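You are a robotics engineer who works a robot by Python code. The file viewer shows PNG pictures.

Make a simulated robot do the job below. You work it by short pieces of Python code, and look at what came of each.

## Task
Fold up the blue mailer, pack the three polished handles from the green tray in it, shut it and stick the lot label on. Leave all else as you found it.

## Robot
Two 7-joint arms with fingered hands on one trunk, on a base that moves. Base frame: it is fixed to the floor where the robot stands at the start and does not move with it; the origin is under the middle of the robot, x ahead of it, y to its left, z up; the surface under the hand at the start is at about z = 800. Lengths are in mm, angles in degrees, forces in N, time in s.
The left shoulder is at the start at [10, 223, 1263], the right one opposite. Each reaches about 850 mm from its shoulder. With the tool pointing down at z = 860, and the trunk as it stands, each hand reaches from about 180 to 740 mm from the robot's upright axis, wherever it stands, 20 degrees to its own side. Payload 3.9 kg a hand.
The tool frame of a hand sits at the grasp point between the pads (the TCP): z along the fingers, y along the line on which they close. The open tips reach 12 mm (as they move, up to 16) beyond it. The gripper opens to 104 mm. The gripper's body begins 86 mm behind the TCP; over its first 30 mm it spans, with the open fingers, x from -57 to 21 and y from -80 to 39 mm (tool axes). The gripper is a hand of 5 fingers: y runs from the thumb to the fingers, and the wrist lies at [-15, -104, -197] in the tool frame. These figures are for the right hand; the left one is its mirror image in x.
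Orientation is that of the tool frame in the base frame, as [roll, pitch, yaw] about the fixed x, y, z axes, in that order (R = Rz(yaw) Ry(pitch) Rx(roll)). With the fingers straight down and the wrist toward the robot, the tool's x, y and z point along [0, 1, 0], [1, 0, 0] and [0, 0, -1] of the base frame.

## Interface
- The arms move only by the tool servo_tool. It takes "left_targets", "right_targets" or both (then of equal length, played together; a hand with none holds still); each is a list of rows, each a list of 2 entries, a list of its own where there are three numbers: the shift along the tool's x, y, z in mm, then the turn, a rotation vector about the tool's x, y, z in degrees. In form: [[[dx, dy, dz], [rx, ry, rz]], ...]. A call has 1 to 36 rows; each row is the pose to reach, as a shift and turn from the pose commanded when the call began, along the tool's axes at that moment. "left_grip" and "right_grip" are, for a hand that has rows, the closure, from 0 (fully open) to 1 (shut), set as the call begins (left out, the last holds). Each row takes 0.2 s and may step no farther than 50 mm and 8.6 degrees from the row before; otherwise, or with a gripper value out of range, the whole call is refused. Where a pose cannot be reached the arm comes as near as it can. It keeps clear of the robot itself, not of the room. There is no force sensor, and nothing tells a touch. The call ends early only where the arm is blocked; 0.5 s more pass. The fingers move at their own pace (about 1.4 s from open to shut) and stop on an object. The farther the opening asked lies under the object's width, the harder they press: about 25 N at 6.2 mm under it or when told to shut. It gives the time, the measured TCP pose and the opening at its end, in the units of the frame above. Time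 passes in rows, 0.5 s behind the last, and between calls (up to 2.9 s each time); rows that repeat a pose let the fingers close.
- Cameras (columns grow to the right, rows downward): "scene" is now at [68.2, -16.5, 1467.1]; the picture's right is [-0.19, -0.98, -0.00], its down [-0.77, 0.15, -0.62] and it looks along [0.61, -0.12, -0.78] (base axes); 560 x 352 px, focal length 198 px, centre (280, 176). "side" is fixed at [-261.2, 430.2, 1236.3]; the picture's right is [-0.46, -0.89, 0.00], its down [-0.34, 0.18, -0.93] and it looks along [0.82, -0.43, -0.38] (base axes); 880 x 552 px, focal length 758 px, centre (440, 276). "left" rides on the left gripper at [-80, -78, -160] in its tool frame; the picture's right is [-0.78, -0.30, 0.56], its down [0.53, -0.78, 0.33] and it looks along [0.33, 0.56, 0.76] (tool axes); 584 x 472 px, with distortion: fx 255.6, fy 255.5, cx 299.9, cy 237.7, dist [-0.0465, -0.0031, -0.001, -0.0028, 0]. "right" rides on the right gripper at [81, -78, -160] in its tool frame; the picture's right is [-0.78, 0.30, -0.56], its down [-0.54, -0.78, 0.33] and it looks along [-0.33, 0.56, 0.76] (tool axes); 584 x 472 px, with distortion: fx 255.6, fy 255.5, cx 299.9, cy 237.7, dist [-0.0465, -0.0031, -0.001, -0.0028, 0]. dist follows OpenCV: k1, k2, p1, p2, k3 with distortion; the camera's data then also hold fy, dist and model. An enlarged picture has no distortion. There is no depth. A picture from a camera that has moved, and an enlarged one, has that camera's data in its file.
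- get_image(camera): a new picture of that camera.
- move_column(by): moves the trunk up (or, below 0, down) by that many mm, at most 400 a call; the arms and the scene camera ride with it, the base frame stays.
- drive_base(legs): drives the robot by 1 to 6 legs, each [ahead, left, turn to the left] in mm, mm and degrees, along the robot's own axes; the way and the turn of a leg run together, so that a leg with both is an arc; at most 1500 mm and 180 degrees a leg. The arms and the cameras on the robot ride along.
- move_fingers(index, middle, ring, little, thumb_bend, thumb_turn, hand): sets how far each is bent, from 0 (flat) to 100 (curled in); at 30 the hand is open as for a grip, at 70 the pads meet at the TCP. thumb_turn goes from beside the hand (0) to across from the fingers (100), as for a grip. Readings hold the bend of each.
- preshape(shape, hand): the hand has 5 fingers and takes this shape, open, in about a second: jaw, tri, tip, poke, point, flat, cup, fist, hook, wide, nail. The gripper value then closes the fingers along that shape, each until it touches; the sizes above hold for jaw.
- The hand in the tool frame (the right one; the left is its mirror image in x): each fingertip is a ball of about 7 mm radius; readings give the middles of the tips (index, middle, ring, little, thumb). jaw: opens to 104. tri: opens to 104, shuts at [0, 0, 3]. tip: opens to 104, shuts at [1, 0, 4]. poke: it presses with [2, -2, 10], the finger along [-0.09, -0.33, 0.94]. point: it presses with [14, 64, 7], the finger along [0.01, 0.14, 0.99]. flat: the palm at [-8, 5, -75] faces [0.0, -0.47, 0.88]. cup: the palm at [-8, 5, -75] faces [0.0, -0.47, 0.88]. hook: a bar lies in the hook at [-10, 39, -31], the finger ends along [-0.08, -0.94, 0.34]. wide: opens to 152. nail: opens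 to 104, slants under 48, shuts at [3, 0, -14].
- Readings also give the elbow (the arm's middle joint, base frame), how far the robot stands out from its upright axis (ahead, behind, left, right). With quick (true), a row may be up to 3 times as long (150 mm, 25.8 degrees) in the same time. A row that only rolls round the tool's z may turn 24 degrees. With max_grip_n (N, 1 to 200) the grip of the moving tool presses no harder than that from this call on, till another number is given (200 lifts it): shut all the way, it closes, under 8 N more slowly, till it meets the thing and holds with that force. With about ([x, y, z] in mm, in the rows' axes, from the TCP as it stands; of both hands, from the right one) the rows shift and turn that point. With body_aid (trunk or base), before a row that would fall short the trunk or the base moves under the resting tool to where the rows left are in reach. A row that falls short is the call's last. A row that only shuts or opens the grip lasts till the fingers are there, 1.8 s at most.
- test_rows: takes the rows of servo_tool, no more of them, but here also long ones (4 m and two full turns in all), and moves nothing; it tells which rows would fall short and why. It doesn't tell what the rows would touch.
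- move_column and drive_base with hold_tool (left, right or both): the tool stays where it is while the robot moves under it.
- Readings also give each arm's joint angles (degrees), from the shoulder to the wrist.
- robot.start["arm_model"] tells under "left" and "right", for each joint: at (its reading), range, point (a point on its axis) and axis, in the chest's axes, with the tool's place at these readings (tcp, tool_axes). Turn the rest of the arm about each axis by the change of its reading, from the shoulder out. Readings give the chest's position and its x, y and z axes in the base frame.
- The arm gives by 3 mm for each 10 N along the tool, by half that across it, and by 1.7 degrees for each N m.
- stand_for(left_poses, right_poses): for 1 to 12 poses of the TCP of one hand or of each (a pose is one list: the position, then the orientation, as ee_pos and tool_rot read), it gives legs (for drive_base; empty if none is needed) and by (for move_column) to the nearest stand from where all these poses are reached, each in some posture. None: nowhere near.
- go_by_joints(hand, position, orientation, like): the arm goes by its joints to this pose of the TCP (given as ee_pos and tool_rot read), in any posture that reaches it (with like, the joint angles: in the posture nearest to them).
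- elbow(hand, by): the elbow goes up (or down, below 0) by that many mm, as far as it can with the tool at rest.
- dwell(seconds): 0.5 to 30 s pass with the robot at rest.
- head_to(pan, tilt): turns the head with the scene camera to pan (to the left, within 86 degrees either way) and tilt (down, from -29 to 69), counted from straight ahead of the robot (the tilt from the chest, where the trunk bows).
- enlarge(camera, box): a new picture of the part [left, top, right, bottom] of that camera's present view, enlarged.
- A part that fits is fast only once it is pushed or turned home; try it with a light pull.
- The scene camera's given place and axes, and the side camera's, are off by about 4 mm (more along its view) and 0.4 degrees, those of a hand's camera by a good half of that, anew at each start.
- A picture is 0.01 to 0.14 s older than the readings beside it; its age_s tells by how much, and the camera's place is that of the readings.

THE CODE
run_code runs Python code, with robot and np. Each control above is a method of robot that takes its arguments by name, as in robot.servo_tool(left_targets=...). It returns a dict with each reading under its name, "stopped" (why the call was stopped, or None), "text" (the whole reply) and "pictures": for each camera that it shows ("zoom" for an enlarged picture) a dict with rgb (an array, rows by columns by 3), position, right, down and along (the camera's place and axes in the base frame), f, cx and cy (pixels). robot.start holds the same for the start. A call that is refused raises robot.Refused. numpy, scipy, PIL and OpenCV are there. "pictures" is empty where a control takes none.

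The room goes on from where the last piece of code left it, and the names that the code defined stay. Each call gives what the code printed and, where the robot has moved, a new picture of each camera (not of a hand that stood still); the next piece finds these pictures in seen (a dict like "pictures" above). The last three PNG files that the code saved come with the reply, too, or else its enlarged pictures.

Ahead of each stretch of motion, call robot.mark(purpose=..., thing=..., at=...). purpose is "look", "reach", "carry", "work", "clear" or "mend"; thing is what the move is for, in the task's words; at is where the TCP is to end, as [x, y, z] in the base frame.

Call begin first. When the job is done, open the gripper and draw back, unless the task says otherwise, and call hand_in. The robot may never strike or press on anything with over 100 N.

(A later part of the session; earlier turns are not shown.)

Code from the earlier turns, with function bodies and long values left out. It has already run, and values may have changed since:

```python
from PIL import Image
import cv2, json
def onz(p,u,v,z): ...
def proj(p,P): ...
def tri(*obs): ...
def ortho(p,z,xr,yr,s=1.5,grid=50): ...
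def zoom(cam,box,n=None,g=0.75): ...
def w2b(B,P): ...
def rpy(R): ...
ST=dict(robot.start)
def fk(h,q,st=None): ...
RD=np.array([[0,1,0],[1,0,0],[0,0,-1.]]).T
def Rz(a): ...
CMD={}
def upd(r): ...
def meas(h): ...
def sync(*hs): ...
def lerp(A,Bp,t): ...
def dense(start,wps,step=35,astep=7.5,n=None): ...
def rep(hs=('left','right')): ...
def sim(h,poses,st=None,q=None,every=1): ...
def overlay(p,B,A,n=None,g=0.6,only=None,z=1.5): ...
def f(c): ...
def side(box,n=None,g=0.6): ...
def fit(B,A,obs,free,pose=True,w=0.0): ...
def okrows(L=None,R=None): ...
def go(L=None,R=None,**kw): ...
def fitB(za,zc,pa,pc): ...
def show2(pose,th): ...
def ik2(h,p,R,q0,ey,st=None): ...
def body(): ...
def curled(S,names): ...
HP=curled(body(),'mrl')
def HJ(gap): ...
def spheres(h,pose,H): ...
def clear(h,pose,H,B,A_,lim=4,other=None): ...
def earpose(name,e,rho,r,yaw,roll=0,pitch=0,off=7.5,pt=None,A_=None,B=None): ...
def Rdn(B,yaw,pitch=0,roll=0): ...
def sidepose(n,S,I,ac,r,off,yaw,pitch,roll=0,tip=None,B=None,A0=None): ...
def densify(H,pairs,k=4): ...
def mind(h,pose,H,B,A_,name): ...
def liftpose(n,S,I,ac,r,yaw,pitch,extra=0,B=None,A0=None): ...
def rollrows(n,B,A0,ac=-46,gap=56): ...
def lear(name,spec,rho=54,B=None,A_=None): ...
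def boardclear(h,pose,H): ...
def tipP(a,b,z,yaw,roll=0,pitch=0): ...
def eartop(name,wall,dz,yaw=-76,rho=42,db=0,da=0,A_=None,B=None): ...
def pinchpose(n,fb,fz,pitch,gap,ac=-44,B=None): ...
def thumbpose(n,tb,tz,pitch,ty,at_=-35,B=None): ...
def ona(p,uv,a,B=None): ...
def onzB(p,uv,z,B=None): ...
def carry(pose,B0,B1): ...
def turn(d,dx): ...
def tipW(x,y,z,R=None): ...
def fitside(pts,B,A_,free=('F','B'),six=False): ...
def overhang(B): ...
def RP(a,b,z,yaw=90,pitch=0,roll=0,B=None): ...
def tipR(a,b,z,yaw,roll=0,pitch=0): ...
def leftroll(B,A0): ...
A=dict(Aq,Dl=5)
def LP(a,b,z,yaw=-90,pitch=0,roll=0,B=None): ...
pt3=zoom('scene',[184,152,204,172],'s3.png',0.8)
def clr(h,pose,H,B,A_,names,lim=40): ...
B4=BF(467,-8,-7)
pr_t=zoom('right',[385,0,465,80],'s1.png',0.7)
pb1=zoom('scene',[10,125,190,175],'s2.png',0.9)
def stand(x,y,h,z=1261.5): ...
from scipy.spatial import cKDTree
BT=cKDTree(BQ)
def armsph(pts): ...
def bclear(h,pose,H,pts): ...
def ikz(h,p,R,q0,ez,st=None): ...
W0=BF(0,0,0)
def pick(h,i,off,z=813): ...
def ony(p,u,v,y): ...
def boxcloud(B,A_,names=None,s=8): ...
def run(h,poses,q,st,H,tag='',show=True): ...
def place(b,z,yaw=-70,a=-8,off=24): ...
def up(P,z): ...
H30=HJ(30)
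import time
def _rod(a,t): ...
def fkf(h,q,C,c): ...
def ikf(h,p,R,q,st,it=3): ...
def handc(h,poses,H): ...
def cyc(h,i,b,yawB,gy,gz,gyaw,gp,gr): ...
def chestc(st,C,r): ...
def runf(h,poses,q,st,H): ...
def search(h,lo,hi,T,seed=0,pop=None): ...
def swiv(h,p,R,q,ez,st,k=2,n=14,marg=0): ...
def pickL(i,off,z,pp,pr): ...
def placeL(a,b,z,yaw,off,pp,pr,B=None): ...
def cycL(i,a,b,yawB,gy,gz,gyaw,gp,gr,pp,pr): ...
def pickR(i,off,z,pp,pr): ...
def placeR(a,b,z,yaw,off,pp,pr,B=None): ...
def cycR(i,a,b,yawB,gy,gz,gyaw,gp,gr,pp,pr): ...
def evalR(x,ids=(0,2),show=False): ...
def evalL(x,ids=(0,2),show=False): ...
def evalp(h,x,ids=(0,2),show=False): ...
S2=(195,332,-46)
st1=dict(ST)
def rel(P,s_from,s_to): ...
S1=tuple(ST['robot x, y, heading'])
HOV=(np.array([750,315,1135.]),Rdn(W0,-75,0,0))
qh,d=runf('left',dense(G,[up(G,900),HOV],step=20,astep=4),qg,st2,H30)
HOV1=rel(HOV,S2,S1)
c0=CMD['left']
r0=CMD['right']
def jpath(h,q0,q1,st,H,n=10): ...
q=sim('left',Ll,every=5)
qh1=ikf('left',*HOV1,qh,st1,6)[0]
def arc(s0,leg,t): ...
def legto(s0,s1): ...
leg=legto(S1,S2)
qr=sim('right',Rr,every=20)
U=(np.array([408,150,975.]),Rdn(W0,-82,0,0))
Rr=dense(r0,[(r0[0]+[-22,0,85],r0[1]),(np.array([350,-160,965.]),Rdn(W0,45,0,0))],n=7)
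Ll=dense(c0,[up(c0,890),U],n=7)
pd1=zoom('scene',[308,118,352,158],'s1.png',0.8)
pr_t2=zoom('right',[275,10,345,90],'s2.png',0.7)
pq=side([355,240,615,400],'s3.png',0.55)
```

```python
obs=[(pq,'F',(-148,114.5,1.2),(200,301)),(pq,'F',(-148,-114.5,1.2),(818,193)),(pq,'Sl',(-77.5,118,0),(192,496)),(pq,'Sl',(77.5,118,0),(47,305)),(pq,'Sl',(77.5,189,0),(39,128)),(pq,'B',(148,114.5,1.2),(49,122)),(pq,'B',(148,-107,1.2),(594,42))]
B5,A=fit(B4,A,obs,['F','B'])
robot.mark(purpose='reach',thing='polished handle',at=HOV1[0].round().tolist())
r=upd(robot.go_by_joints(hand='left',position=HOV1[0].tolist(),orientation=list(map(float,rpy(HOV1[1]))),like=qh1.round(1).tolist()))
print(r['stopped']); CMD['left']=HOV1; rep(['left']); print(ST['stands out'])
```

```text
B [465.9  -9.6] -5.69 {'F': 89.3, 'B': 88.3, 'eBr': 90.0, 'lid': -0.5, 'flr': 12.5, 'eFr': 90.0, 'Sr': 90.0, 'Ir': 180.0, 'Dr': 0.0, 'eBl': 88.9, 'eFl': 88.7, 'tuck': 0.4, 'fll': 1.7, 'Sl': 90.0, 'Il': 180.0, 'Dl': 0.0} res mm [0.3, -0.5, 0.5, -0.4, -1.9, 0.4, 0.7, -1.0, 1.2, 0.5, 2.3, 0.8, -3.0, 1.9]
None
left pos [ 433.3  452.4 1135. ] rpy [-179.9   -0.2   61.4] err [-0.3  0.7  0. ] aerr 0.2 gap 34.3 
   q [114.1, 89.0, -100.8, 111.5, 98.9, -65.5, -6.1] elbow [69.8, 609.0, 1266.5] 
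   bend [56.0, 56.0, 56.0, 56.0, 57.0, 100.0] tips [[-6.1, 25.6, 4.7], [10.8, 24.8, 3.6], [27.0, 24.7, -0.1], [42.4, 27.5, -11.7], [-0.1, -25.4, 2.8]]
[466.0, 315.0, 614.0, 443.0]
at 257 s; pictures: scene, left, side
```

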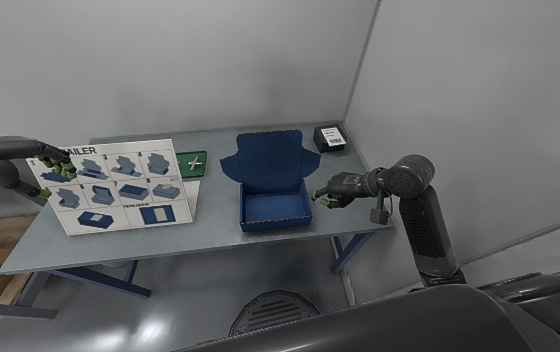

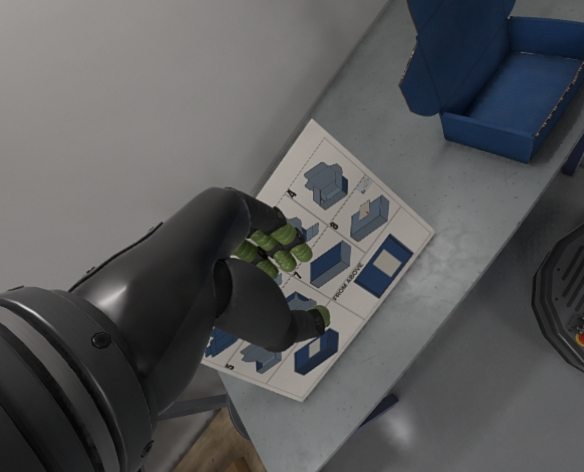

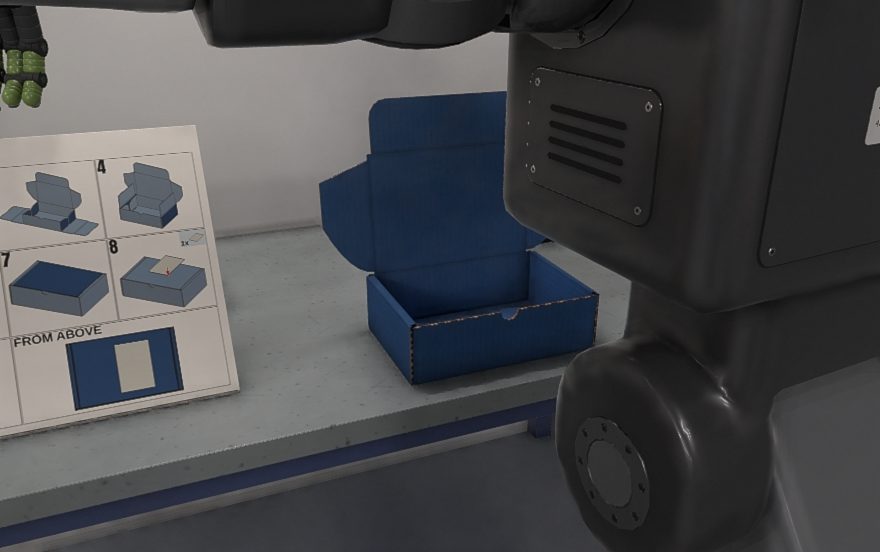

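```python
plb=zoom('left',[270,100,450,320],'s1.png',0.8)
psb=side([150,100,250,170],'s2.png',0.8)
pst=zoom('scene',[40,180,200,240],'s3.png',0.8)
```

```text
at 257 s; pictures: s1.png, s2.png, s3.png
```

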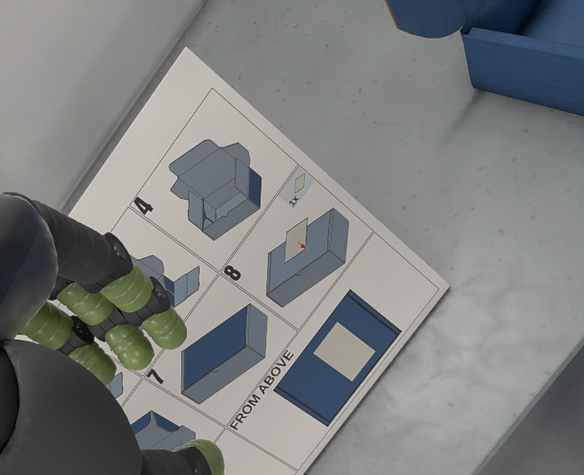

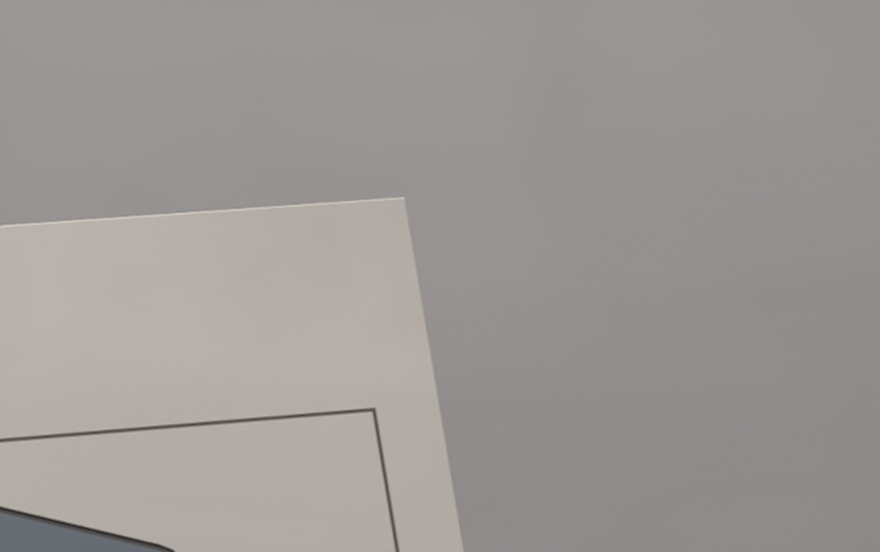

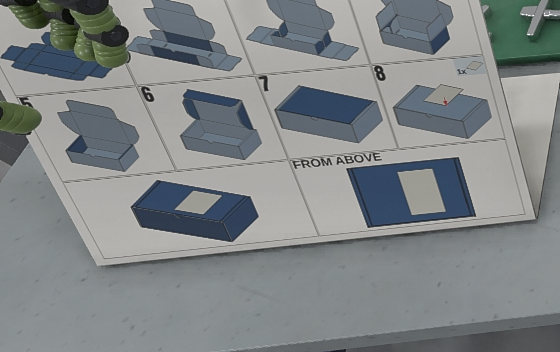

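```python
X,res=tri((plb,186,46),(psb,404,198),(pb1,501,145)); print(X,res)
assert abs(X[2]-1068)<15
robot.mark(purpose='reach',thing='polished handle',at=HOV[0].tolist())
leg=legto(tuple(ST['robot x, y, heading']),S2); print(leg)
r=upd(robot.drive_base(legs=[leg])); print(r['stopped'],ST['robot x, y, heading'],ST['chest position']); sync(); rep()
```

```text
[ 618.9  278.  1067.9] [1.7, 1.5, 1.3]
[40.5, 318.6, -46.4]
None [192.9, 329.2, -46.4] [171.4, 349.1, 1260.2]
left pos [ 748.9  309.2 1137.5] rpy [-180.    0.   15.] err [0. 0. 0.] aerr 0.0 gap 34.3 
   q [114.1, 89.0, -100.7, 111.6, 99.0, -65.4, -6.0] elbow [616.0, 682.0, 1268.7] 
   bend [56.0, 56.0, 56.0, 56.0, 57.0, 100.0] tips [[-6.1, 25.6, 4.7], [10.8, 24.8, 3.6], [27.0, 24.7, -0.1], [42.4, 27.5, -11.7], [-0.1, -25.4, 2.8]]
right pos [247.4 -53.4 967.4] rpy [-180.    0.   89.] err [0. 0. 0.] aerr 0.0 gap 0.0 
   q [-0.1, 26.9, 7.8, 136.1, 53.3, -98.7, -18.8] elbow [-57.2, 47.7, 972.6] 
   bend [29.0, 100.0, 100.0, 100.0, 99.0, 87.0] tips [[14.4, 61.8, -0.7], [-10.0, -6.6, -57.8], [-24.8, -10.5, -62.3], [-37.1, -10.5, -67.5], [17.6, 30.6, -26.3]]
at 260 s; pictures: scene, right, left, side
```

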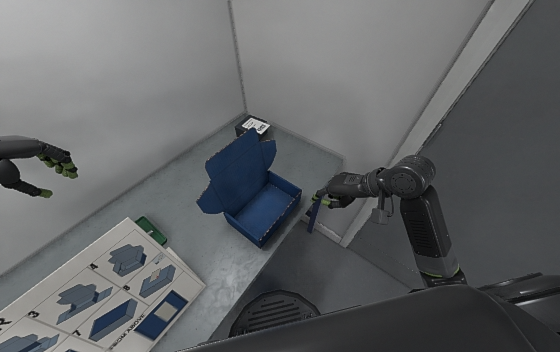

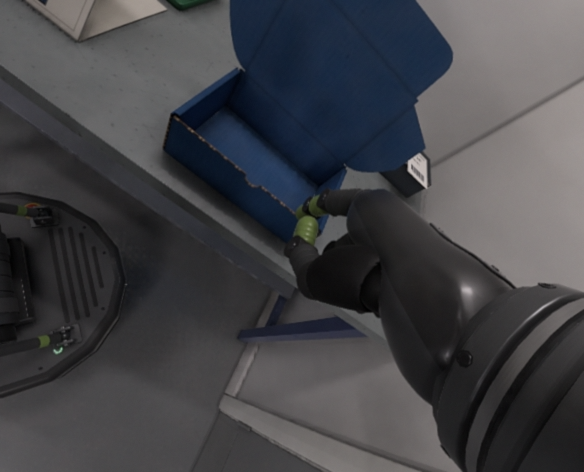

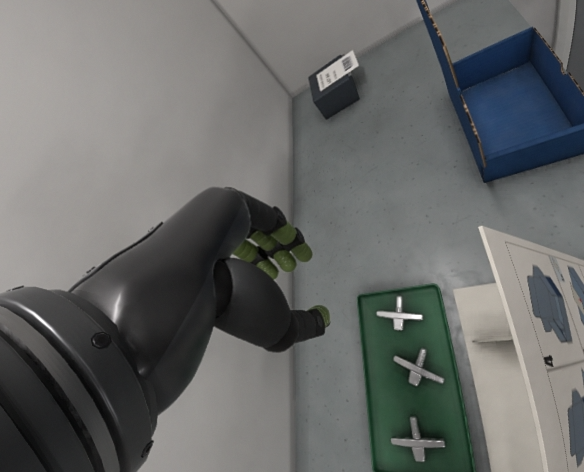

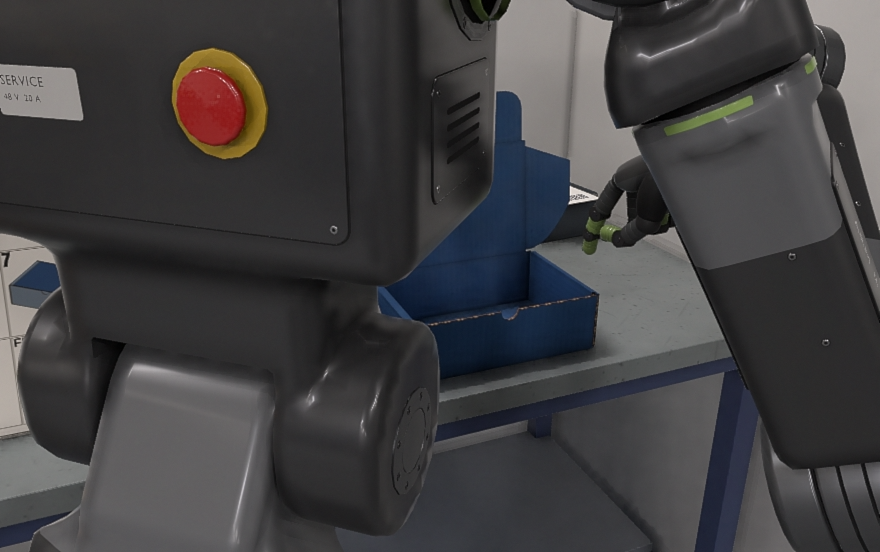

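```python
ph=zoom('left',[345,275,485,472],'s1.png',0.8)
ph1=zoom('left',[352,275,448,353]); ph2=zoom('left',[370,330,466,408]); ph3=zoom('left',[370,394,466,472])
pd2=zoom('left',[295,40,385,125],'s2.png',0.8)
pd3=zoom('scene',[228,105,284,145]); pd4=zoom('right',[370,135,450,205]); pd5=side([545,165,625,245]); pbx=zoom('left',[410,0,584,200])
Image.fromarray(np.hstack([ortho(p,818,(690,820),(y-60,y+60),4,grid=20) for p,y in((ph3,470),(ph2,385),(ph1,300))])).save('s3.png')
```

```text
at 260 s; pictures: s1.png, s2.png, s3.png
```

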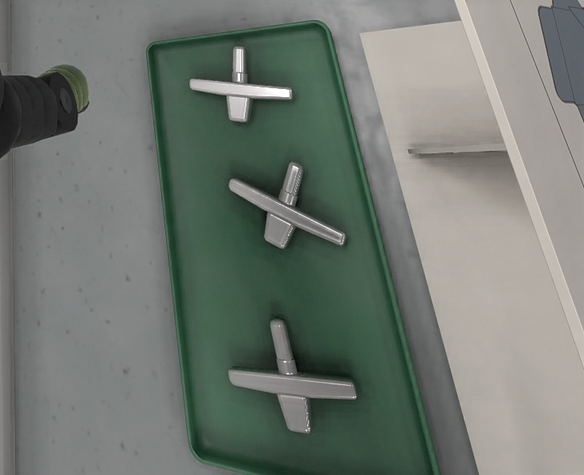

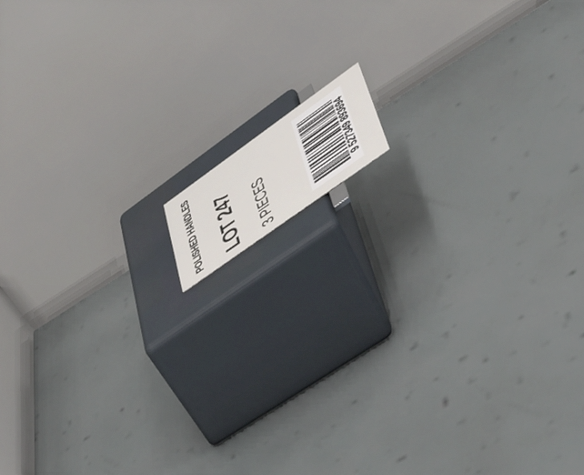

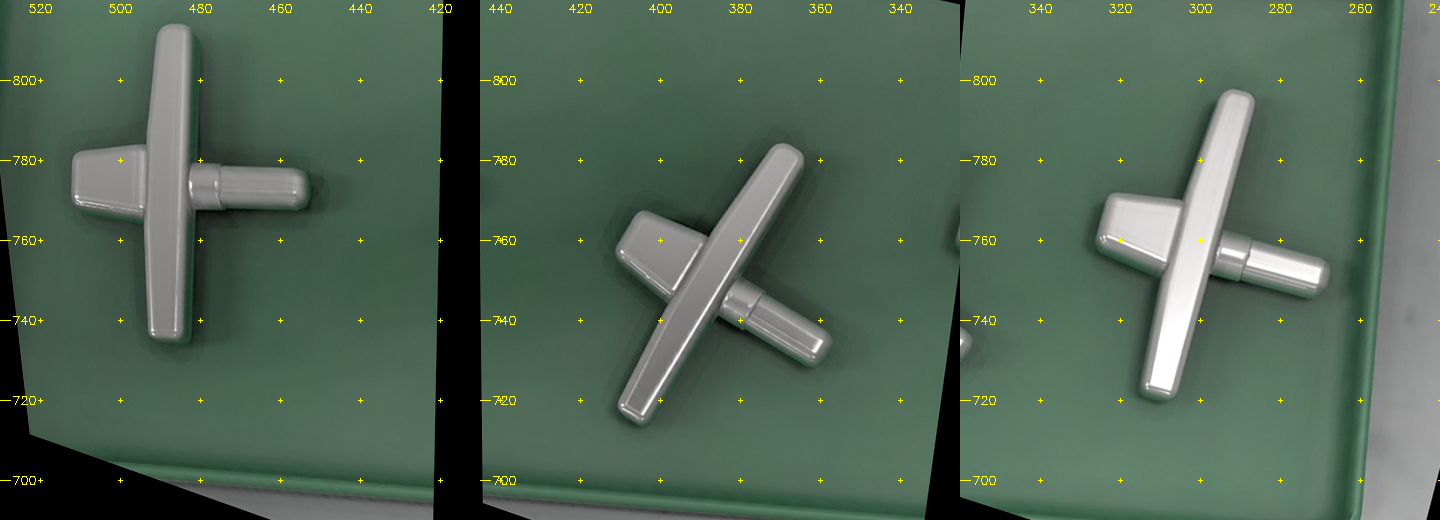

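```python
def uvof(p,x,y,z=818): return tuple(proj(p,[x,y,z]))
print('h1 near',tri((ph1,*uvof(ph1,722,310.5)),(pt3,243,303),(pr_t2,302,353)))
print('h1 far',tri((ph1,*uvof(ph1,795.5,291.5)),(pt3,331,99)))
print('h2 near',tri((ph2,*uvof(ph2,716,406.5)),(pr_t2,220,175),(pr_t,246,229)))
print('h2 far',tri((ph2,*uvof(ph2,782,369)),(pr_t2,349,288),(pt3,38,174)))
print('h3 near',tri((ph3,*uvof(ph3,737,488.5)),(pr_t,262,107)))
print('h3 far',tri((ph3,*uvof(ph3,812,486.5)),(pr_t2,309,113)))
for p,uv,z in((pr_t2,(220,175),818),(pr_t,(262,107),818),(pr_t,(246,229),818)):
    X=onz(p,*uv,z); print(X.round(),[(dz,proj(p,X-[0,0,dz]).round().tolist()) for dz in(10,14,18)])
Image.fromarray(np.asarray(pr_t2['rgb']).astype(np.uint8)[140:340,180:380]).resize((800,800),Image.BICUBIC).save('s1.png')
print('label',[tri((pd1,*a),(pd2,*b)) for a,b in(((199,105),(183,293)),((331,87),(164,204)),((420,227),(358,62)),((275,249),(389,150)),((235,218),(341,203)),((192,317),(390,338)))])
```

```text
h1 near (array([721. , 311.4, 814.8]), [1.9, 0.2, 2.1])
h1 far (array([795.6, 291.9, 815.4]), [1.0, 1.0])
h2 near (array([714.3, 408.5, 813.5]), [2.8, 1.4, 2.2])
h2 far (array([781.8, 370.9, 813.3]), [2.3, 2.2, 1.1])
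h3 near (array([735. , 491.7, 812.2]), [3.4, 3.4])
h3 far (array([811.5, 489.2, 813.4]), [2.5, 2.5])
[708. 403. 818.] [(10, [208.0, 196.0]), (14, [203.0, 204.0]), (18, [198.0, 212.0])]
[721. 475. 818.] [(10, [238.0, 133.0]), (14, [229.0, 143.0]), (18, [220.0, 153.0])]
[703. 394. 818.] [(10, [221.0, 254.0]), (14, [211.0, 264.0]), (18, [201.0, 274.0])]
label [(array([ 799. , -286.8,  879.7]), [0.2, 0.2]), (array([ 798.9, -360.6,  881.2]), [0.7, 0.7]), (array([ 686.7, -364.1,  880.1]), [0.5, 0.5]), (array([ 686. , -288.3,  879.5]), [0.5, 0.5]), (array([ 713.5, -277.7,  877.4]), [0.6, 0.6]), (array([ 720.1, -269.7,  802.9]), [0.6, 0.6])]
at 260 s; pictures: s1.png
```

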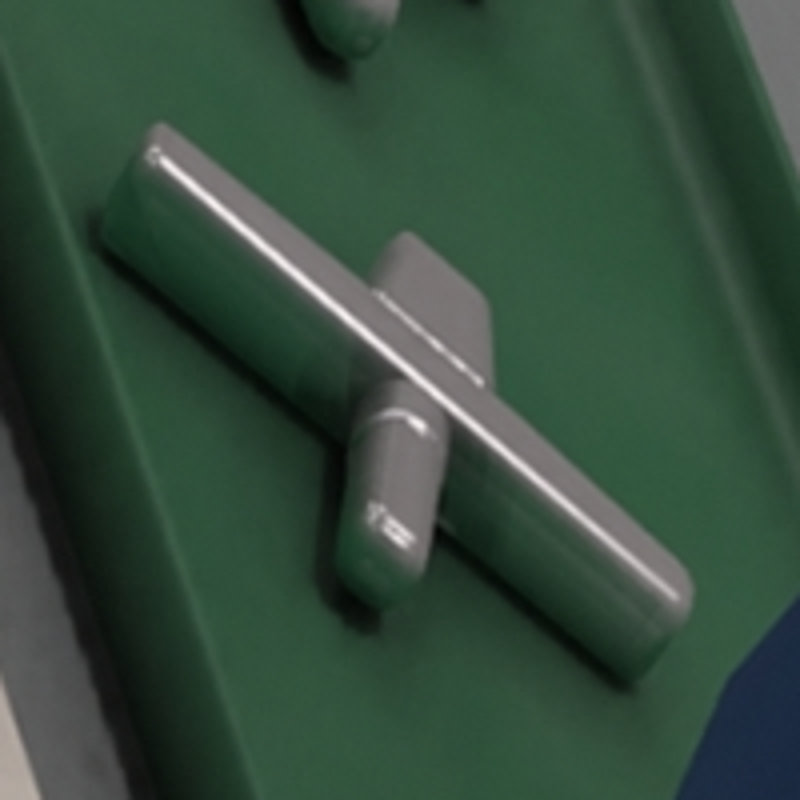

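```python
overlay(pbx,B5,A,'s1.png')
psx=zoom('scene',[190,122,310,255]); overlay(psx,B5,A,'s2.png')
prx=zoom('right',[150,0,460,260]); overlay(prx,B5,A,'s3.png')
```

```text
at 260 s; pictures: s1.png, s2.png, s3.png
```

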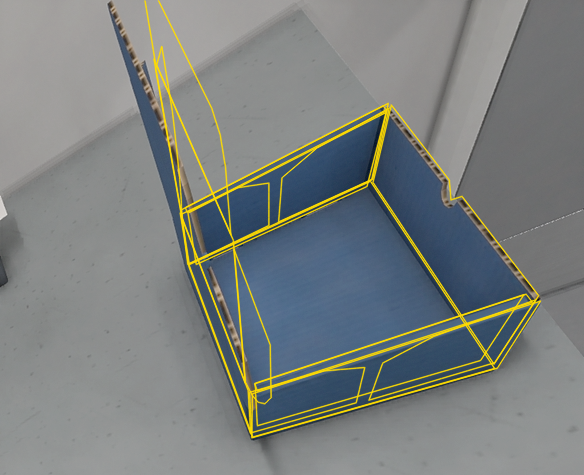

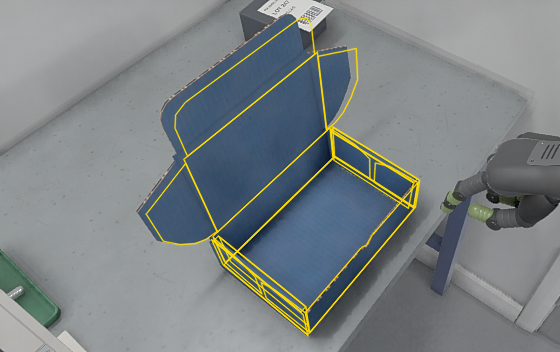

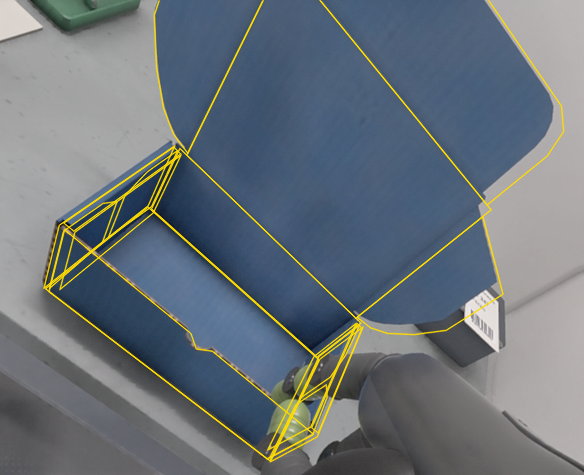

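```python
obs=[(pq,'F',(-148,114.5,1.2),(200,301)),(pq,'F',(-148,-114.5,1.2),(818,193)),(pq,'Sl',(-77.5,118,0),(192,496)),(pq,'Sl',(77.5,118,0),(47,305)),(pq,'Sl',(77.5,189,0),(39,128)),(pq,'B',(148,114.5,1.2),(49,122)),(pq,'B',(148,-107,1.2),(594,42)),
 (pbx,'F',(-148,114.5,1.2),(536,295)),(pbx,'F',(-148,-114.5,1.2),(389,109)),(pbx,'Sl',(77.5,118,0),(251,438)),(pbx,'Sl',(-77.5,118,0),(498,368)),
 (psx,'fll',(269,168.5,1.2),(137,211)),(psx,'flr',(269,-168.5,1.2),(347,47)),(psx,'lid',(297,107,1.2),(175,154))]
B5,A=fit(B5,A,obs,['F','B','lid','fll','flr'])
B4=B5; LT=cKDTree(boxcloud(B4,A,['lid','tuck','fll','flr']))
WT=cKDTree(w2b(B4,boxcloud(B4,A,['lid','tuck','fll','flr','F','B','Il','Ir','Tl','Tr'],s=3)))
HPOLY=np.array([(-40,-4.5),(-9.5,-6),(-8,-24),(8,-24),(9.5,-6),(40,-4.5),(40,4.5),(6,6),(5.5,36),(-5.5,36),(-6,6),(-40,4.5)],float)
HOUT=np.concatenate([np.linspace(HPOLY[i],HPOLY[(i+1)%12],8,endpoint=False) for i in range(12)])
def foot(a,b,yaw):
    R=(Rz(yaw)@RD)[:2,:2]; return np.array([a,b])+HOUT@R.T
Hrel=HJ(24); Hrel2=HJ(8)
def hsph(a,b,yaw,off=23.5):
    R=Rz(yaw)@RD; P=(np.array([a,b,15.5])+R[:,0]*off,R); s1=spheres('left',P,Hrel); s2=spheres('left',P,Hrel2)
    return np.vstack([s1[1],s2[1]]),np.r_[s1[2],s2[2]]
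def layout(x,show=False):
    x=np.array(x).reshape(3,3); F=[foot(*v) for v in x]; m=[]
    for i,v in enumerate(x):
        C,r=hsph(*v); m.append((WT.query(C)[0]-r-1.2).min())
        m+= [ (104-np.abs(F[i][:,1]).max()), 75-F[i][:,0].max(), (F[i][:,0].min()+60)]
        low=C[:,2]-r<17
        for j in range(i):
            m.append(np.linalg.norm(F[i][:,None]-F[j][None],axis=2).min() if not any(cv2.pointPolygonTest(F[j].astype(np.float32),(float(p[0]),float(p[1])),False)>0 for p in F[i][::3]) else -5)
            m.append((np.linalg.norm(C[low][:,None,:2]-F[j][None],axis=2)-r[low][:,None]).min()+2)
    if show: print(np.round(m,1).tolist())
    return min(m)
rng=np.random.default_rng(1); best=[]
t0=time.time()
lo=np.array([-40,-75,-50]*3,float); hi=np.array([45,75,15]*3,float)
while time.time()-t0<70:
    x=rng.uniform(lo,hi); f=layout(x)
    for k in range(500):
        y=np.clip(x+rng.normal(size=9)*rng.choice([1,4,15])*(rng.random(9)<0.4),lo,hi); g=layout(y)
        if g>=f: x,f=y,g
    best.append((f,x))
best.sort(key=lambda e:-e[0]); print(len(best))
for f,x in best[:6]: print(round(f,1),x.round().reshape(3,3).tolist())
```

```text
B [466.8  -9.4] -5.33 {'F': 90.0, 'B': 89.9, 'eBr': 90.0, 'lid': -8.5, 'flr': 13.0, 'eFr': 90.0, 'Sr': 90.0, 'Ir': 180.0, 'Dr': 0.0, 'eBl': 88.9, 'eFl': 88.7, 'tuck': 0.4, 'fll': 0.6, 'Sl': 90.0, 'Il': 180.0, 'Dl': 0.0} res mm [0.2, -1.0, -0.7, -1.4, -1.7, 0.3, -0.1, -0.9, 0.4, 0.6, 2.2, 1.5, -3.4, 2.1, 0.9, 1.1, -1.8, -3.4, 1.6, 2.1, 0.0, 1.9, 1.8, -2.3, 1.9, -3.0, -0.4, -0.1]
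8
7.8 [[-23.0, 30.0, -38.0], [-27.0, -56.0, -30.0], [27.0, -36.0, 1.0]]
4.5 [[-9.0, -57.0, -5.0], [-7.0, 5.0, -42.0], [-25.0, 55.0, -42.0]]
1.1 [[32.0, -35.0, 15.0], [-1.0, 20.0, 11.0], [-22.0, -62.0, 14.0]]
-2.2 [[-27.0, 58.0, -42.0], [-36.0, -3.0, -4.0], [18.0, -28.0, -16.0]]
-2.3 [[11.0, -65.0, 13.0], [41.0, -17.0, 15.0], [-35.0, 6.0, 5.0]]
-2.9 [[-2.0, 53.0, -50.0], [9.0, -50.0, 12.0], [23.0, 9.0, -13.0]]
at 260 s; pictures: none, as the robot has not moved
```

```python
res_=[]
for x0 in ([-15,-58,-35,-10,0,-35,-20,55,-35],[-23,30,-38,-27,-56,-30,27,-36,1],[-20,50,-40,-10,-5,-40,-10,-62,-40],[20,-55,-25,-22,-15,-25,10,35,-25]):
    x=np.array(x0,float); f=layout(x)
    for k in range(1300):
        y=np.clip(x+rng.normal(size=9)*rng.choice([0.7,2,6])*(rng.random(9)<0.4),lo,hi); g=layout(y)
        if g>=f: x,f=y,g
    res_.append((f,x)); print(round(f,1),x.round().reshape(3,3).tolist()); layout(x,True)
im=np.full((2*340,2*480,3),255,np.uint8)
for k,(f,x) in enumerate(res_):
    ox,oy=240+480*(k%2),170+340*(k//2); cv2.rectangle(im,(ox-218,oy-150),(ox+218,oy+150),(0,0,200),1)
    for j,v in enumerate(x.reshape(3,3)):
        F=foot(*v); cv2.polylines(im,[np.int32(np.c_[ox-2*F[:,1],oy-2*F[:,0]])],True,(0,0,0),1); cv2.putText(im,str(j),(int(ox-2*v[1]),int(oy-2*v[0])),0,0.5,(255,0,0))
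Image.fromarray(im).save('s1.png')
```

```text
5.9 [[-29.0, -61.0, -31.0], [-26.0, -0.0, -34.0], [-8.0, 53.0, -42.0]]
[20.2, 6.4, 70.3, 6.5, 24.4, 68.1, 68.3, 7.5, 5.9, 24.5, 5.9, 17.8, 52.2, 22.3, 49.1, 78.3, 5.9, 24.2]
8.7 [[-17.0, 38.0, -32.0], [-26.0, -56.0, -25.0], [26.0, -34.0, 2.0]]
[12.4, 29.4, 58.3, 18.4, 19.3, 9.9, 66.2, 8.7, 28.7, 21.9, 8.8, 30.0, 12.4, 62.1, 12.8, 14.5, 8.7, 8.9]
5.3 [[-13.0, 54.0, -42.0], [-8.0, -6.0, -45.0], [-19.0, -68.0, -47.0]]
[5.3, 17.1, 58.0, 16.4, 5.4, 66.1, 52.1, 20.1, 5.4, 5.4, 15.2, 6.0, 61.9, 8.2, 63.2, 56.5, 5.3, 5.7]
-5 [[-21.0, -55.0, 13.0], [3.0, -2.0, 2.0], [-17.0, -24.0, -3.0]]
[8.8, 9.4, 60.2, 13.3, 31.6, 62.1, 35.5, 39.1, 0.5, 30.5, 18.1, 39.6, 55.9, 18.5, -5.0, 8.2, -5.0, -5.0]
at 260 s; pictures: s1.png
```

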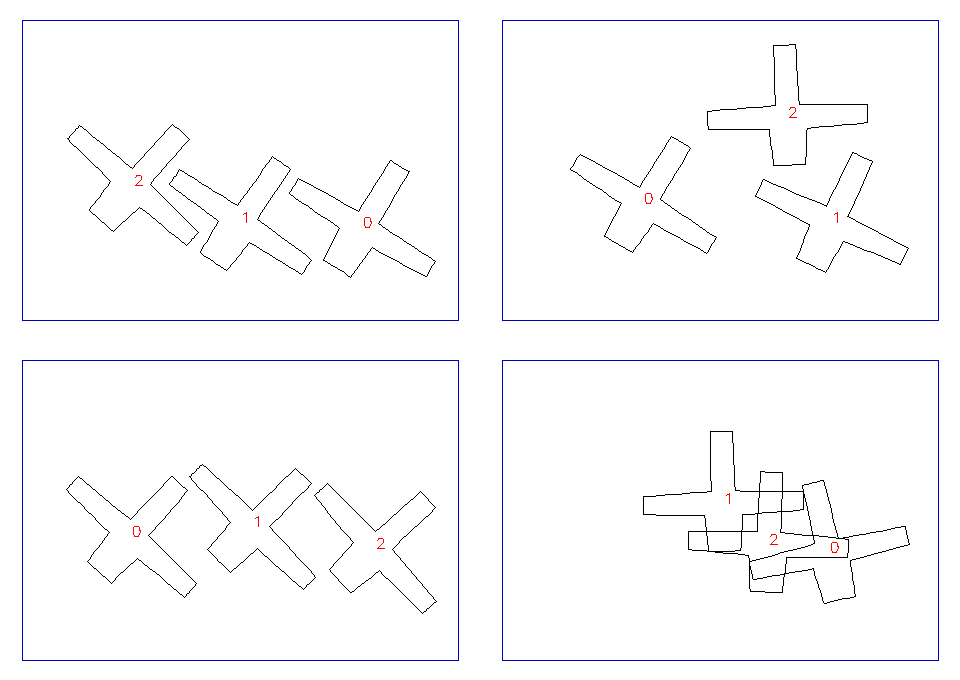

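```python
import itertools
PL=[(-17,39,-32),(-25,-55,-25),(26,-33,2)]
for o in itertools.permutations(range(3)): print(o,round(layout(np.array([PL[i] for i in o]).ravel()),1),end='; ')
HD=[((758.3,301.6),-14.4),((748.5,389),-29.4),((773.8,489.5),-1.5)]
PL=[PL[i] for i in(2,1,0)]
PP=2
def trip(i,z=815.5):
    G=pickL(i,23.5,z,PP,0); a,b,yw=PL[i]; Q=placeL(a,b,16.5,yw,23.5,PP,0)
    Rg=Rdn(W0,-66,0,6)
    return [G,up(G,880),(np.array([750,235,1070.]),lerp((G[0],Rg),G,0.45)[1]),(np.array([625,182,1105.]),Rg),(np.array([490,95,1060.]),lerp((G[0],Rg),Q,0.55)[1]),up(Q,905),Q]
q=np.array(ST['left_joint angles']); cur=CMD['left']; print()
for i in range(3):
    W=trip(i)
    P=dense(cur,[W[1],W[0]] if i==0 else Wp[::-1][1:4]+[W[2],W[1],W[0]],step=40); q,d=runf('left',P,q,ST,H30); print('to',i,len(P),q.round(),{k:np.round(v).tolist() for k,v in d.items()},np.round(handc('left',P,H30)))
    P=dense(W[0],W[1:],step=40); q,d=runf('left',P,q,ST,H30); print('  box',len(P),q.round(),{k:np.round(v).tolist() for k,v in d.items()},np.round(handc('left',P[:-3],H30)))
    cur=W[-1]; Wp=W
```

```text
(0, 1, 2) 7.5; (0, 2, 1) -3.5; (1, 0, 2) 7.5; (1, 2, 0) 7.5; (2, 0, 1) -3.5; (2, 1, 0) -3.5; 
to 0 9 [  70.   65. -111.   72.  149.  -37.  -93.] {'err': 0.0, 'ab': 60.0, 'al': 274.0, 'ch': 314.0, 'jm': 15.0, 'dq': 13.0, 'w': 37.0, 'elb': [668.0, 575.0, 1201.0]} [ 58. 211.]
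  box 22 [  78.   -9. -125.   70.   59.  -82.  138.] {'err': 0.0, 'ab': 81.0, 'al': 65.0, 'ch': 107.0, 'jm': 10.0, 'dq': 19.0, 'w': 37.0, 'elb': [524.0, 203.0, 1183.0]} [55. 26.]
to 1 23 [  78.   70. -127.   70.  160.  -49. -116.] {'err': 0.0, 'ab': 73.0, 'al': 74.0, 'ch': 108.0, 'jm': 4.0, 'dq': 23.0, 'w': 45.0, 'elb': [664.0, 595.0, 1223.0]} [65. 13.]
  box 23 [  82.  -11. -131.   78.   51.  -69.  129.] {'err': 0.0, 'ab': 87.0, 'al': 81.0, 'ch': 108.0, 'jm': 10.0, 'dq': 24.0, 'w': 44.0, 'elb': [519.0, 195.0, 1206.0]} [65. 32.]
to 2 25 [ -37.   90.   -8.   73.  156.  -41. -105.] {'err': 50.0, 'ab': 53.0, 'al': 95.0, 'ch': 108.0, 'jm': 0.0, 'dq': 141.0, 'w': 40.0, 'elb': [606.0, 694.0, 1245.0]} [41. 32.]
  box 24 [ 55.  17. -99. 102.  14. -88. 104.] {'err': 5.0, 'ab': -49.0, 'al': 70.0, 'ch': 106.0, 'jm': 2.0, 'dq': 97.0, 'w': 38.0, 'elb': [595.0, 341.0, 1075.0]} [42. 32.]
at 260 s; pictures: none, as the robot has not moved
```

```python
PL=[(-25,-55,-25),(26,-33,2),(-17,39,-32)]
def armchk(h='left',H=H30):
    P,Q,pts,_=fk(h,ST[h+'_joint angles']); C,r=armsph(pts)
    print('arm-board',round((BT.query(C)[0]-r).min()),'arm-lid',round((LT.query(C)[0]-r).min()),'fk err',(P-meas(h)[0]).round(1))
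W=trip(0); T=up(W[0],870)
P=dense(CMD['left'],[T],step=42); print(len(P))
robot.mark(purpose='reach',thing='polished handle',at=W[0][0].round().tolist())
r=go(L=P); armchk()
q,d=runf('left',dense(T,[W[0]],step=15),ST['left_joint angles'],ST,H30); print(q.round(),d)
def look(i,n='s1.png',z=815):
    (x,y),th=HD[i]; p0=robot.get_image(camera='left')['pictures']['left']; c=proj(p0,[x,y,z])
    p=zoom('left',[c[0]-85,c[1]-70,c[0]+85,c[1]+70],'s2.png',0.7)
    im=ortho(p,z,(x-60,x+60),(y-60,y+60),6,grid=20); F=np.array([x,y])+HPOLY@(Rz(th-90)@RD)[:2,:2].T
    cv2.polylines(im,[np.int32(np.c_[(y+60-F[:,1])*6,(x+60-F[:,0])*6])],True,(255,0,0),1); Image.fromarray(im).save(n); return p
pk=look(0)
```

```text
7
left pos [784.2 296.3 868.6] rpy [ 1.779e+02 -1.000e-01 -1.420e+01] err [ 3.1  0.5 -1.4] aerr 0.2 gap 34.3 
   q [75.3, 70.8, -108.6, 79.1, 139.4, -39.9, -82.6] elbow [663.7, 599.2, 1225.2] 
   bend [56.0, 56.0, 56.0, 56.0, 57.0, 100.0] tips [[-6.1, 25.6, 4.7], [10.8, 24.8, 3.6], [27.0, 24.7, -0.1], [42.4, 27.5, -11.7], [-0.1, -25.4, 2.8]]
arm-board 82 arm-lid 279 fk err [-1.1  2.4  0.1]
[  67.   65. -106.   72.  146.  -37.  -91.] {'err': np.float64(0.0003709681226192917), 'ab': np.float64(55.59079174118148), 'al': np.float64(273.99468666099204), 'ch': np.float64(314.14999011243236), 'jm': np.float64(18.1068791931323), 'dq': np.float64(2.4050642045506976), 'w': np.float64(37.25460559050546), 'elb': array([ 667.,  578., 1198.])}
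at 262 s; pictures: scene, left, side, s2.png, s1.png
```

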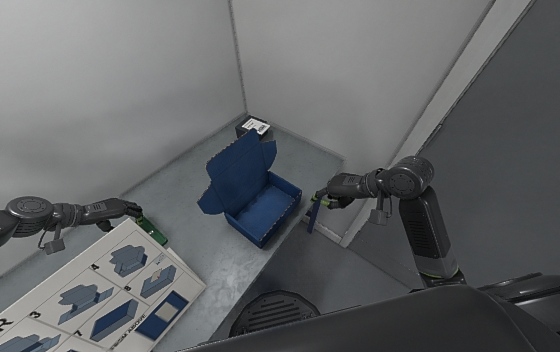

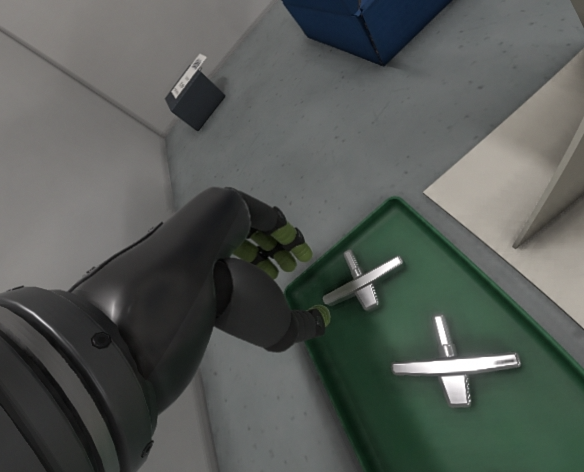

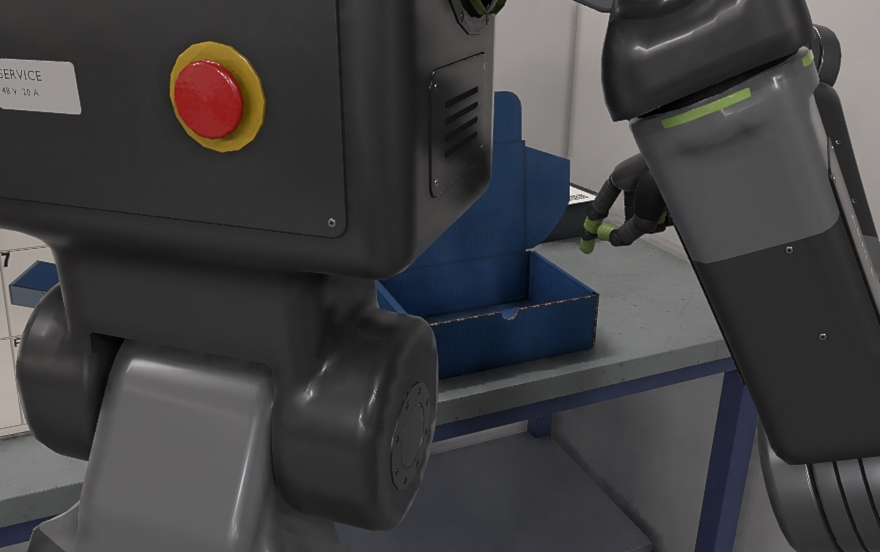

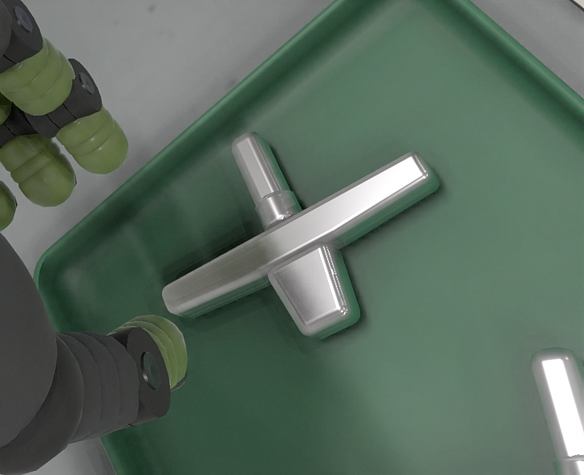

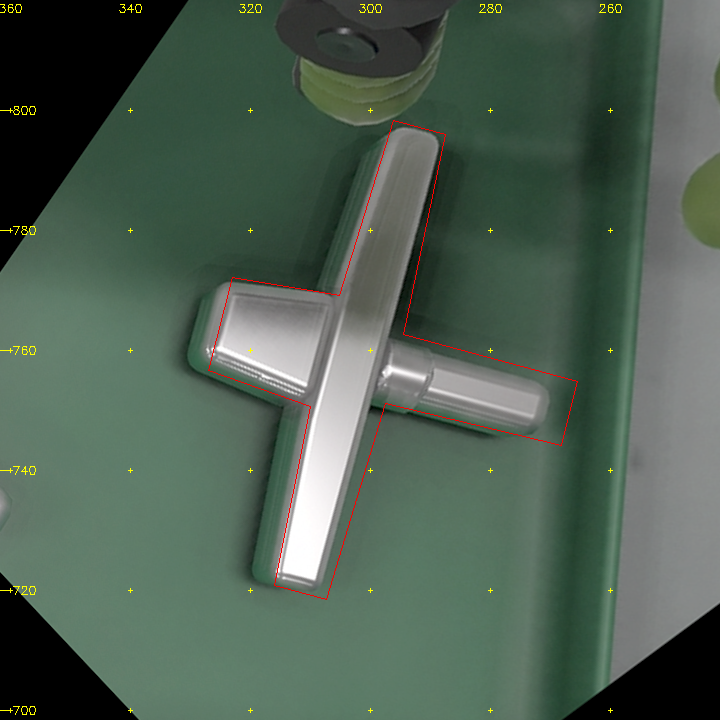

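```python
print(tri((ph1,*uvof(ph1,722,310.5)),(pk,413,168)),tri((ph1,*uvof(ph1,795.5,291.5)),(pk,173,291)))
HD[0]=((758.2,302.3),-14.2)
G=pickL(0,23.5,815.5,PP,0); off=meas('left')[0]-CMD['left'][0]; Gc=(G[0]-off*[0.8,0.8,0.5],G[1])
r=go(L=dense(CMD['left'],[Gc],n=3),max_grip_n=200); print(G[0].round(1)); armchk()
pk2=zoom('left',[240,200,400,340],'s1.png',0.7)
```

```text
(array([723.3, 309.5, 809.7]), [0.1, 0.1]) (array([794.6, 291. , 815. ]), [1.7, 1.7])
left pos [782.4 297.6 816.8] rpy [177.9  -0.3 -14.2] err [3.9 1.5 0.6] aerr 0.3 gap 34.6 
   q [65.8, 66.3, -104.7, 72.4, 144.8, -37.5, -90.5] elbow [665.3, 580.0, 1200.9] 
   bend [56.0, 56.0, 56.0, 56.0, 57.0, 100.0] tips [[-6.1, 25.6, 4.7], [10.8, 24.8, 3.6], [27.0, 24.7, -0.1], [42.4, 27.5, -11.7], [-0.1, -25.4, 2.8]]
[781.  296.5 815.5]
arm-board 55 arm-lid 277 fk err [-0.1  0.2  1.2]
at 263 s; pictures: scene, left, side, s1.png
```

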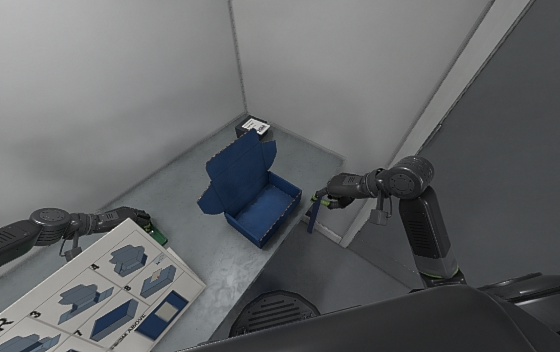

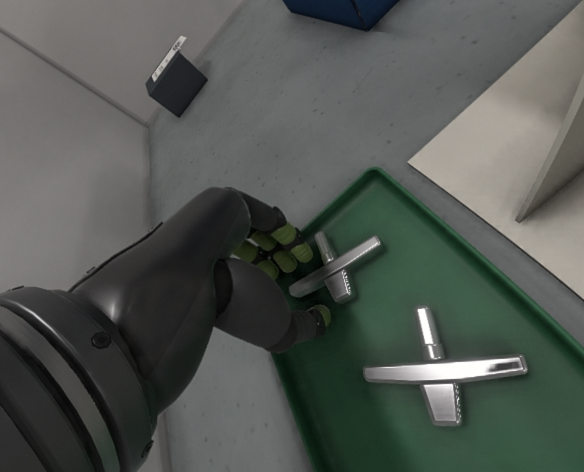

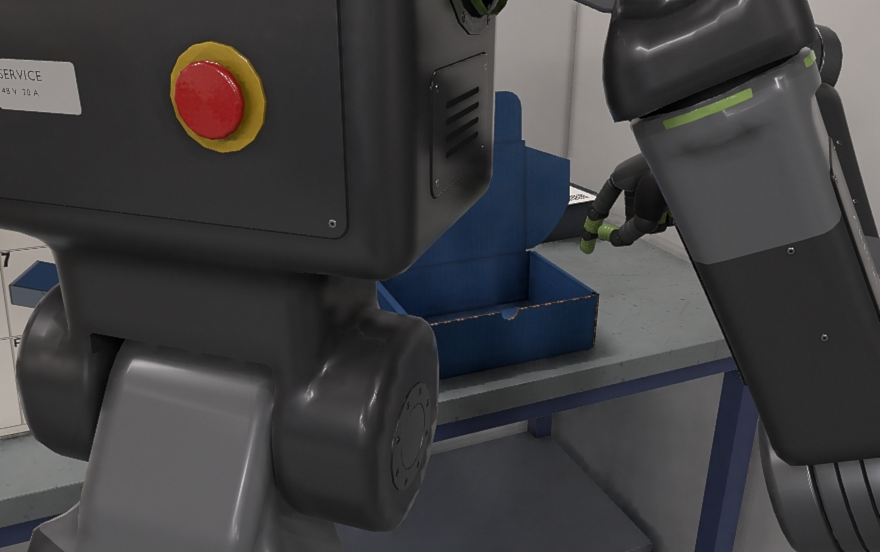

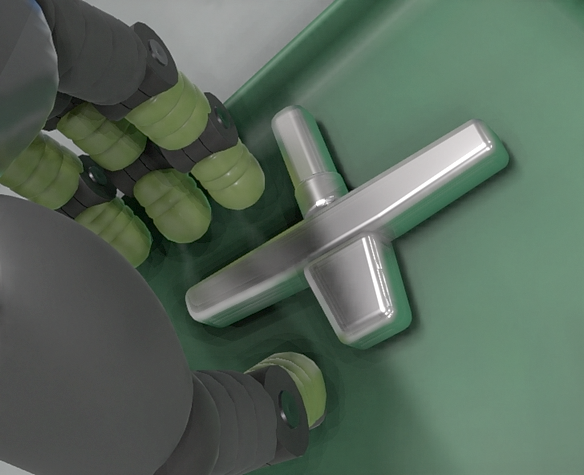

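```python
P_,R_=meas('left')
for a,b in(((414,155),(477,122)),((403,157),(468,124)),((305,325),(345,333)),((246,140),(287,113))):
    X,e=tri((pk,*a),(pk2,*b)); print(X,e,'tool',((X-P_)@R_).round(1))
for z in(811,813,815,817):
    a=onz(pk2,490,137,z); b=onz(pk2,190,302,z); print(z,np.linalg.norm(a-b).round(1),(((a+b)/2-P_)@R_).round(1))
a=onz(ph1,*uvof(ph1,797.5,291),815); b=onz(ph1,*uvof(ph1,719.5,311),815); print(np.linalg.norm(a-b))
```

```text
[721.  311.8 820.5] [0.1, 0.1] tool [-63.    1.4  -4. ]
[722.8 308.7 816.9] [0.5, 0.5] tool [-60.5   3.9  -0.3]
[769.3 323.3 816.5] [0.1, 0.1] tool [-19.  -21.7  -0.6]
[748.8 276.3 821. ] [0.2, 0.2] tool [-27.3  29.   -3.3]
811 80.2 [-22.7   3.7   5.8]
813 79.2 [-23.4   2.7   3.8]
815 78.2 [-24.1   1.7   1.7]
817 77.2 [-24.8   0.7  -0.3]
81.02490057425187
at 263 s; pictures: none, as the robot has not moved
```

```python
c=CMD['left']; Gc=(c[0]+c[1]@np.array([0,1,1.5]),c[1])
r=go(L=[Gc]*4,lg=1.0)
robot.mark(purpose='carry',thing='polished handle',at=trip(0)[-1][0].round().tolist())
pk3=zoom('left',[240,200,400,340],'s1.png',0.7)
```

```text
left pos [782.7 297.8 816.8] rpy [178.3  -0.2 -14.3] err [4.5 2.7 2.1] aerr 0.4 gap 10.0 
   q [66.1, 66.2, -105.0, 72.5, 144.2, -37.4, -89.8] elbow [665.3, 580.0, 1200.9] 
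   bend [68.0, 69.0, 69.0, 69.0, 63.0, 100.0] tips [[-5.9, 9.1, 3.6], [11.3, 8.8, 3.4], [27.2, 9.1, -0.2], [43.5, 11.0, -11.5], [-0.1, -18.2, 3.7]]
at 265 s; pictures: scene, left, side, s1.png
```

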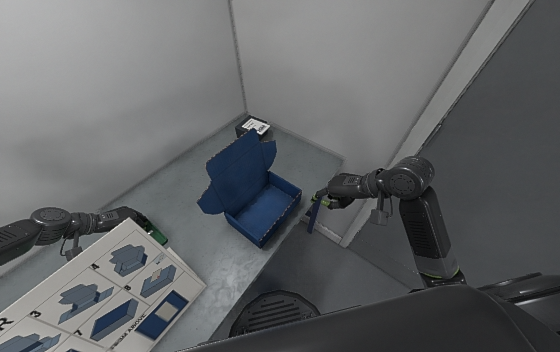

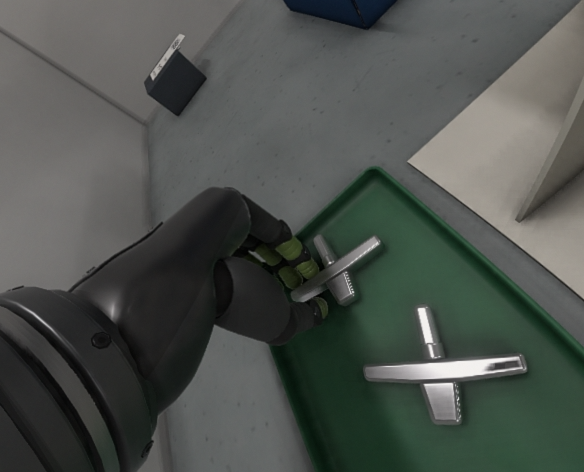

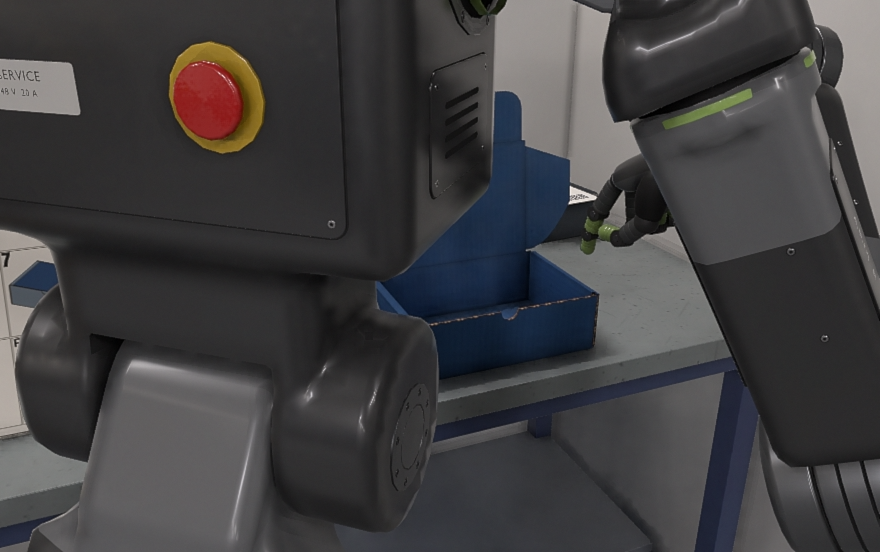

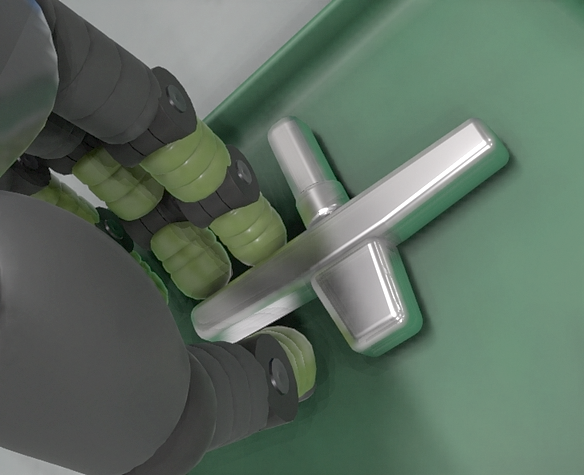

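```python
c=CMD['left']
r=go(L=[up(c,c[0][2]+d) for d in(10,30,62)]); armchk()
pk4=zoom('left',[240,200,400,340],'s1.png',0.7)
```

```text
left pos [781.7 296.5 875.5] rpy [ 1.779e+02 -1.000e-01 -1.430e+01] err [ 3.5  1.4 -1.2] aerr 0.2 gap 0.0 
   q [73.9, 72.1, -105.1, 81.0, 135.8, -40.5, -79.5] elbow [657.5, 604.6, 1225.4] 
   bend [68.0, 70.0, 72.0, 72.0, 67.0, 100.0] tips [[-6.6, 5.6, 5.0], [10.8, 5.5, 5.0], [27.7, 0.4, -0.5], [41.6, 2.2, -12.4], [0.0, -12.0, 2.4]]
arm-board 80 arm-lid 277 fk err [-1.  1. -0.]
at 266 s; pictures: scene, left, side, s1.png
```

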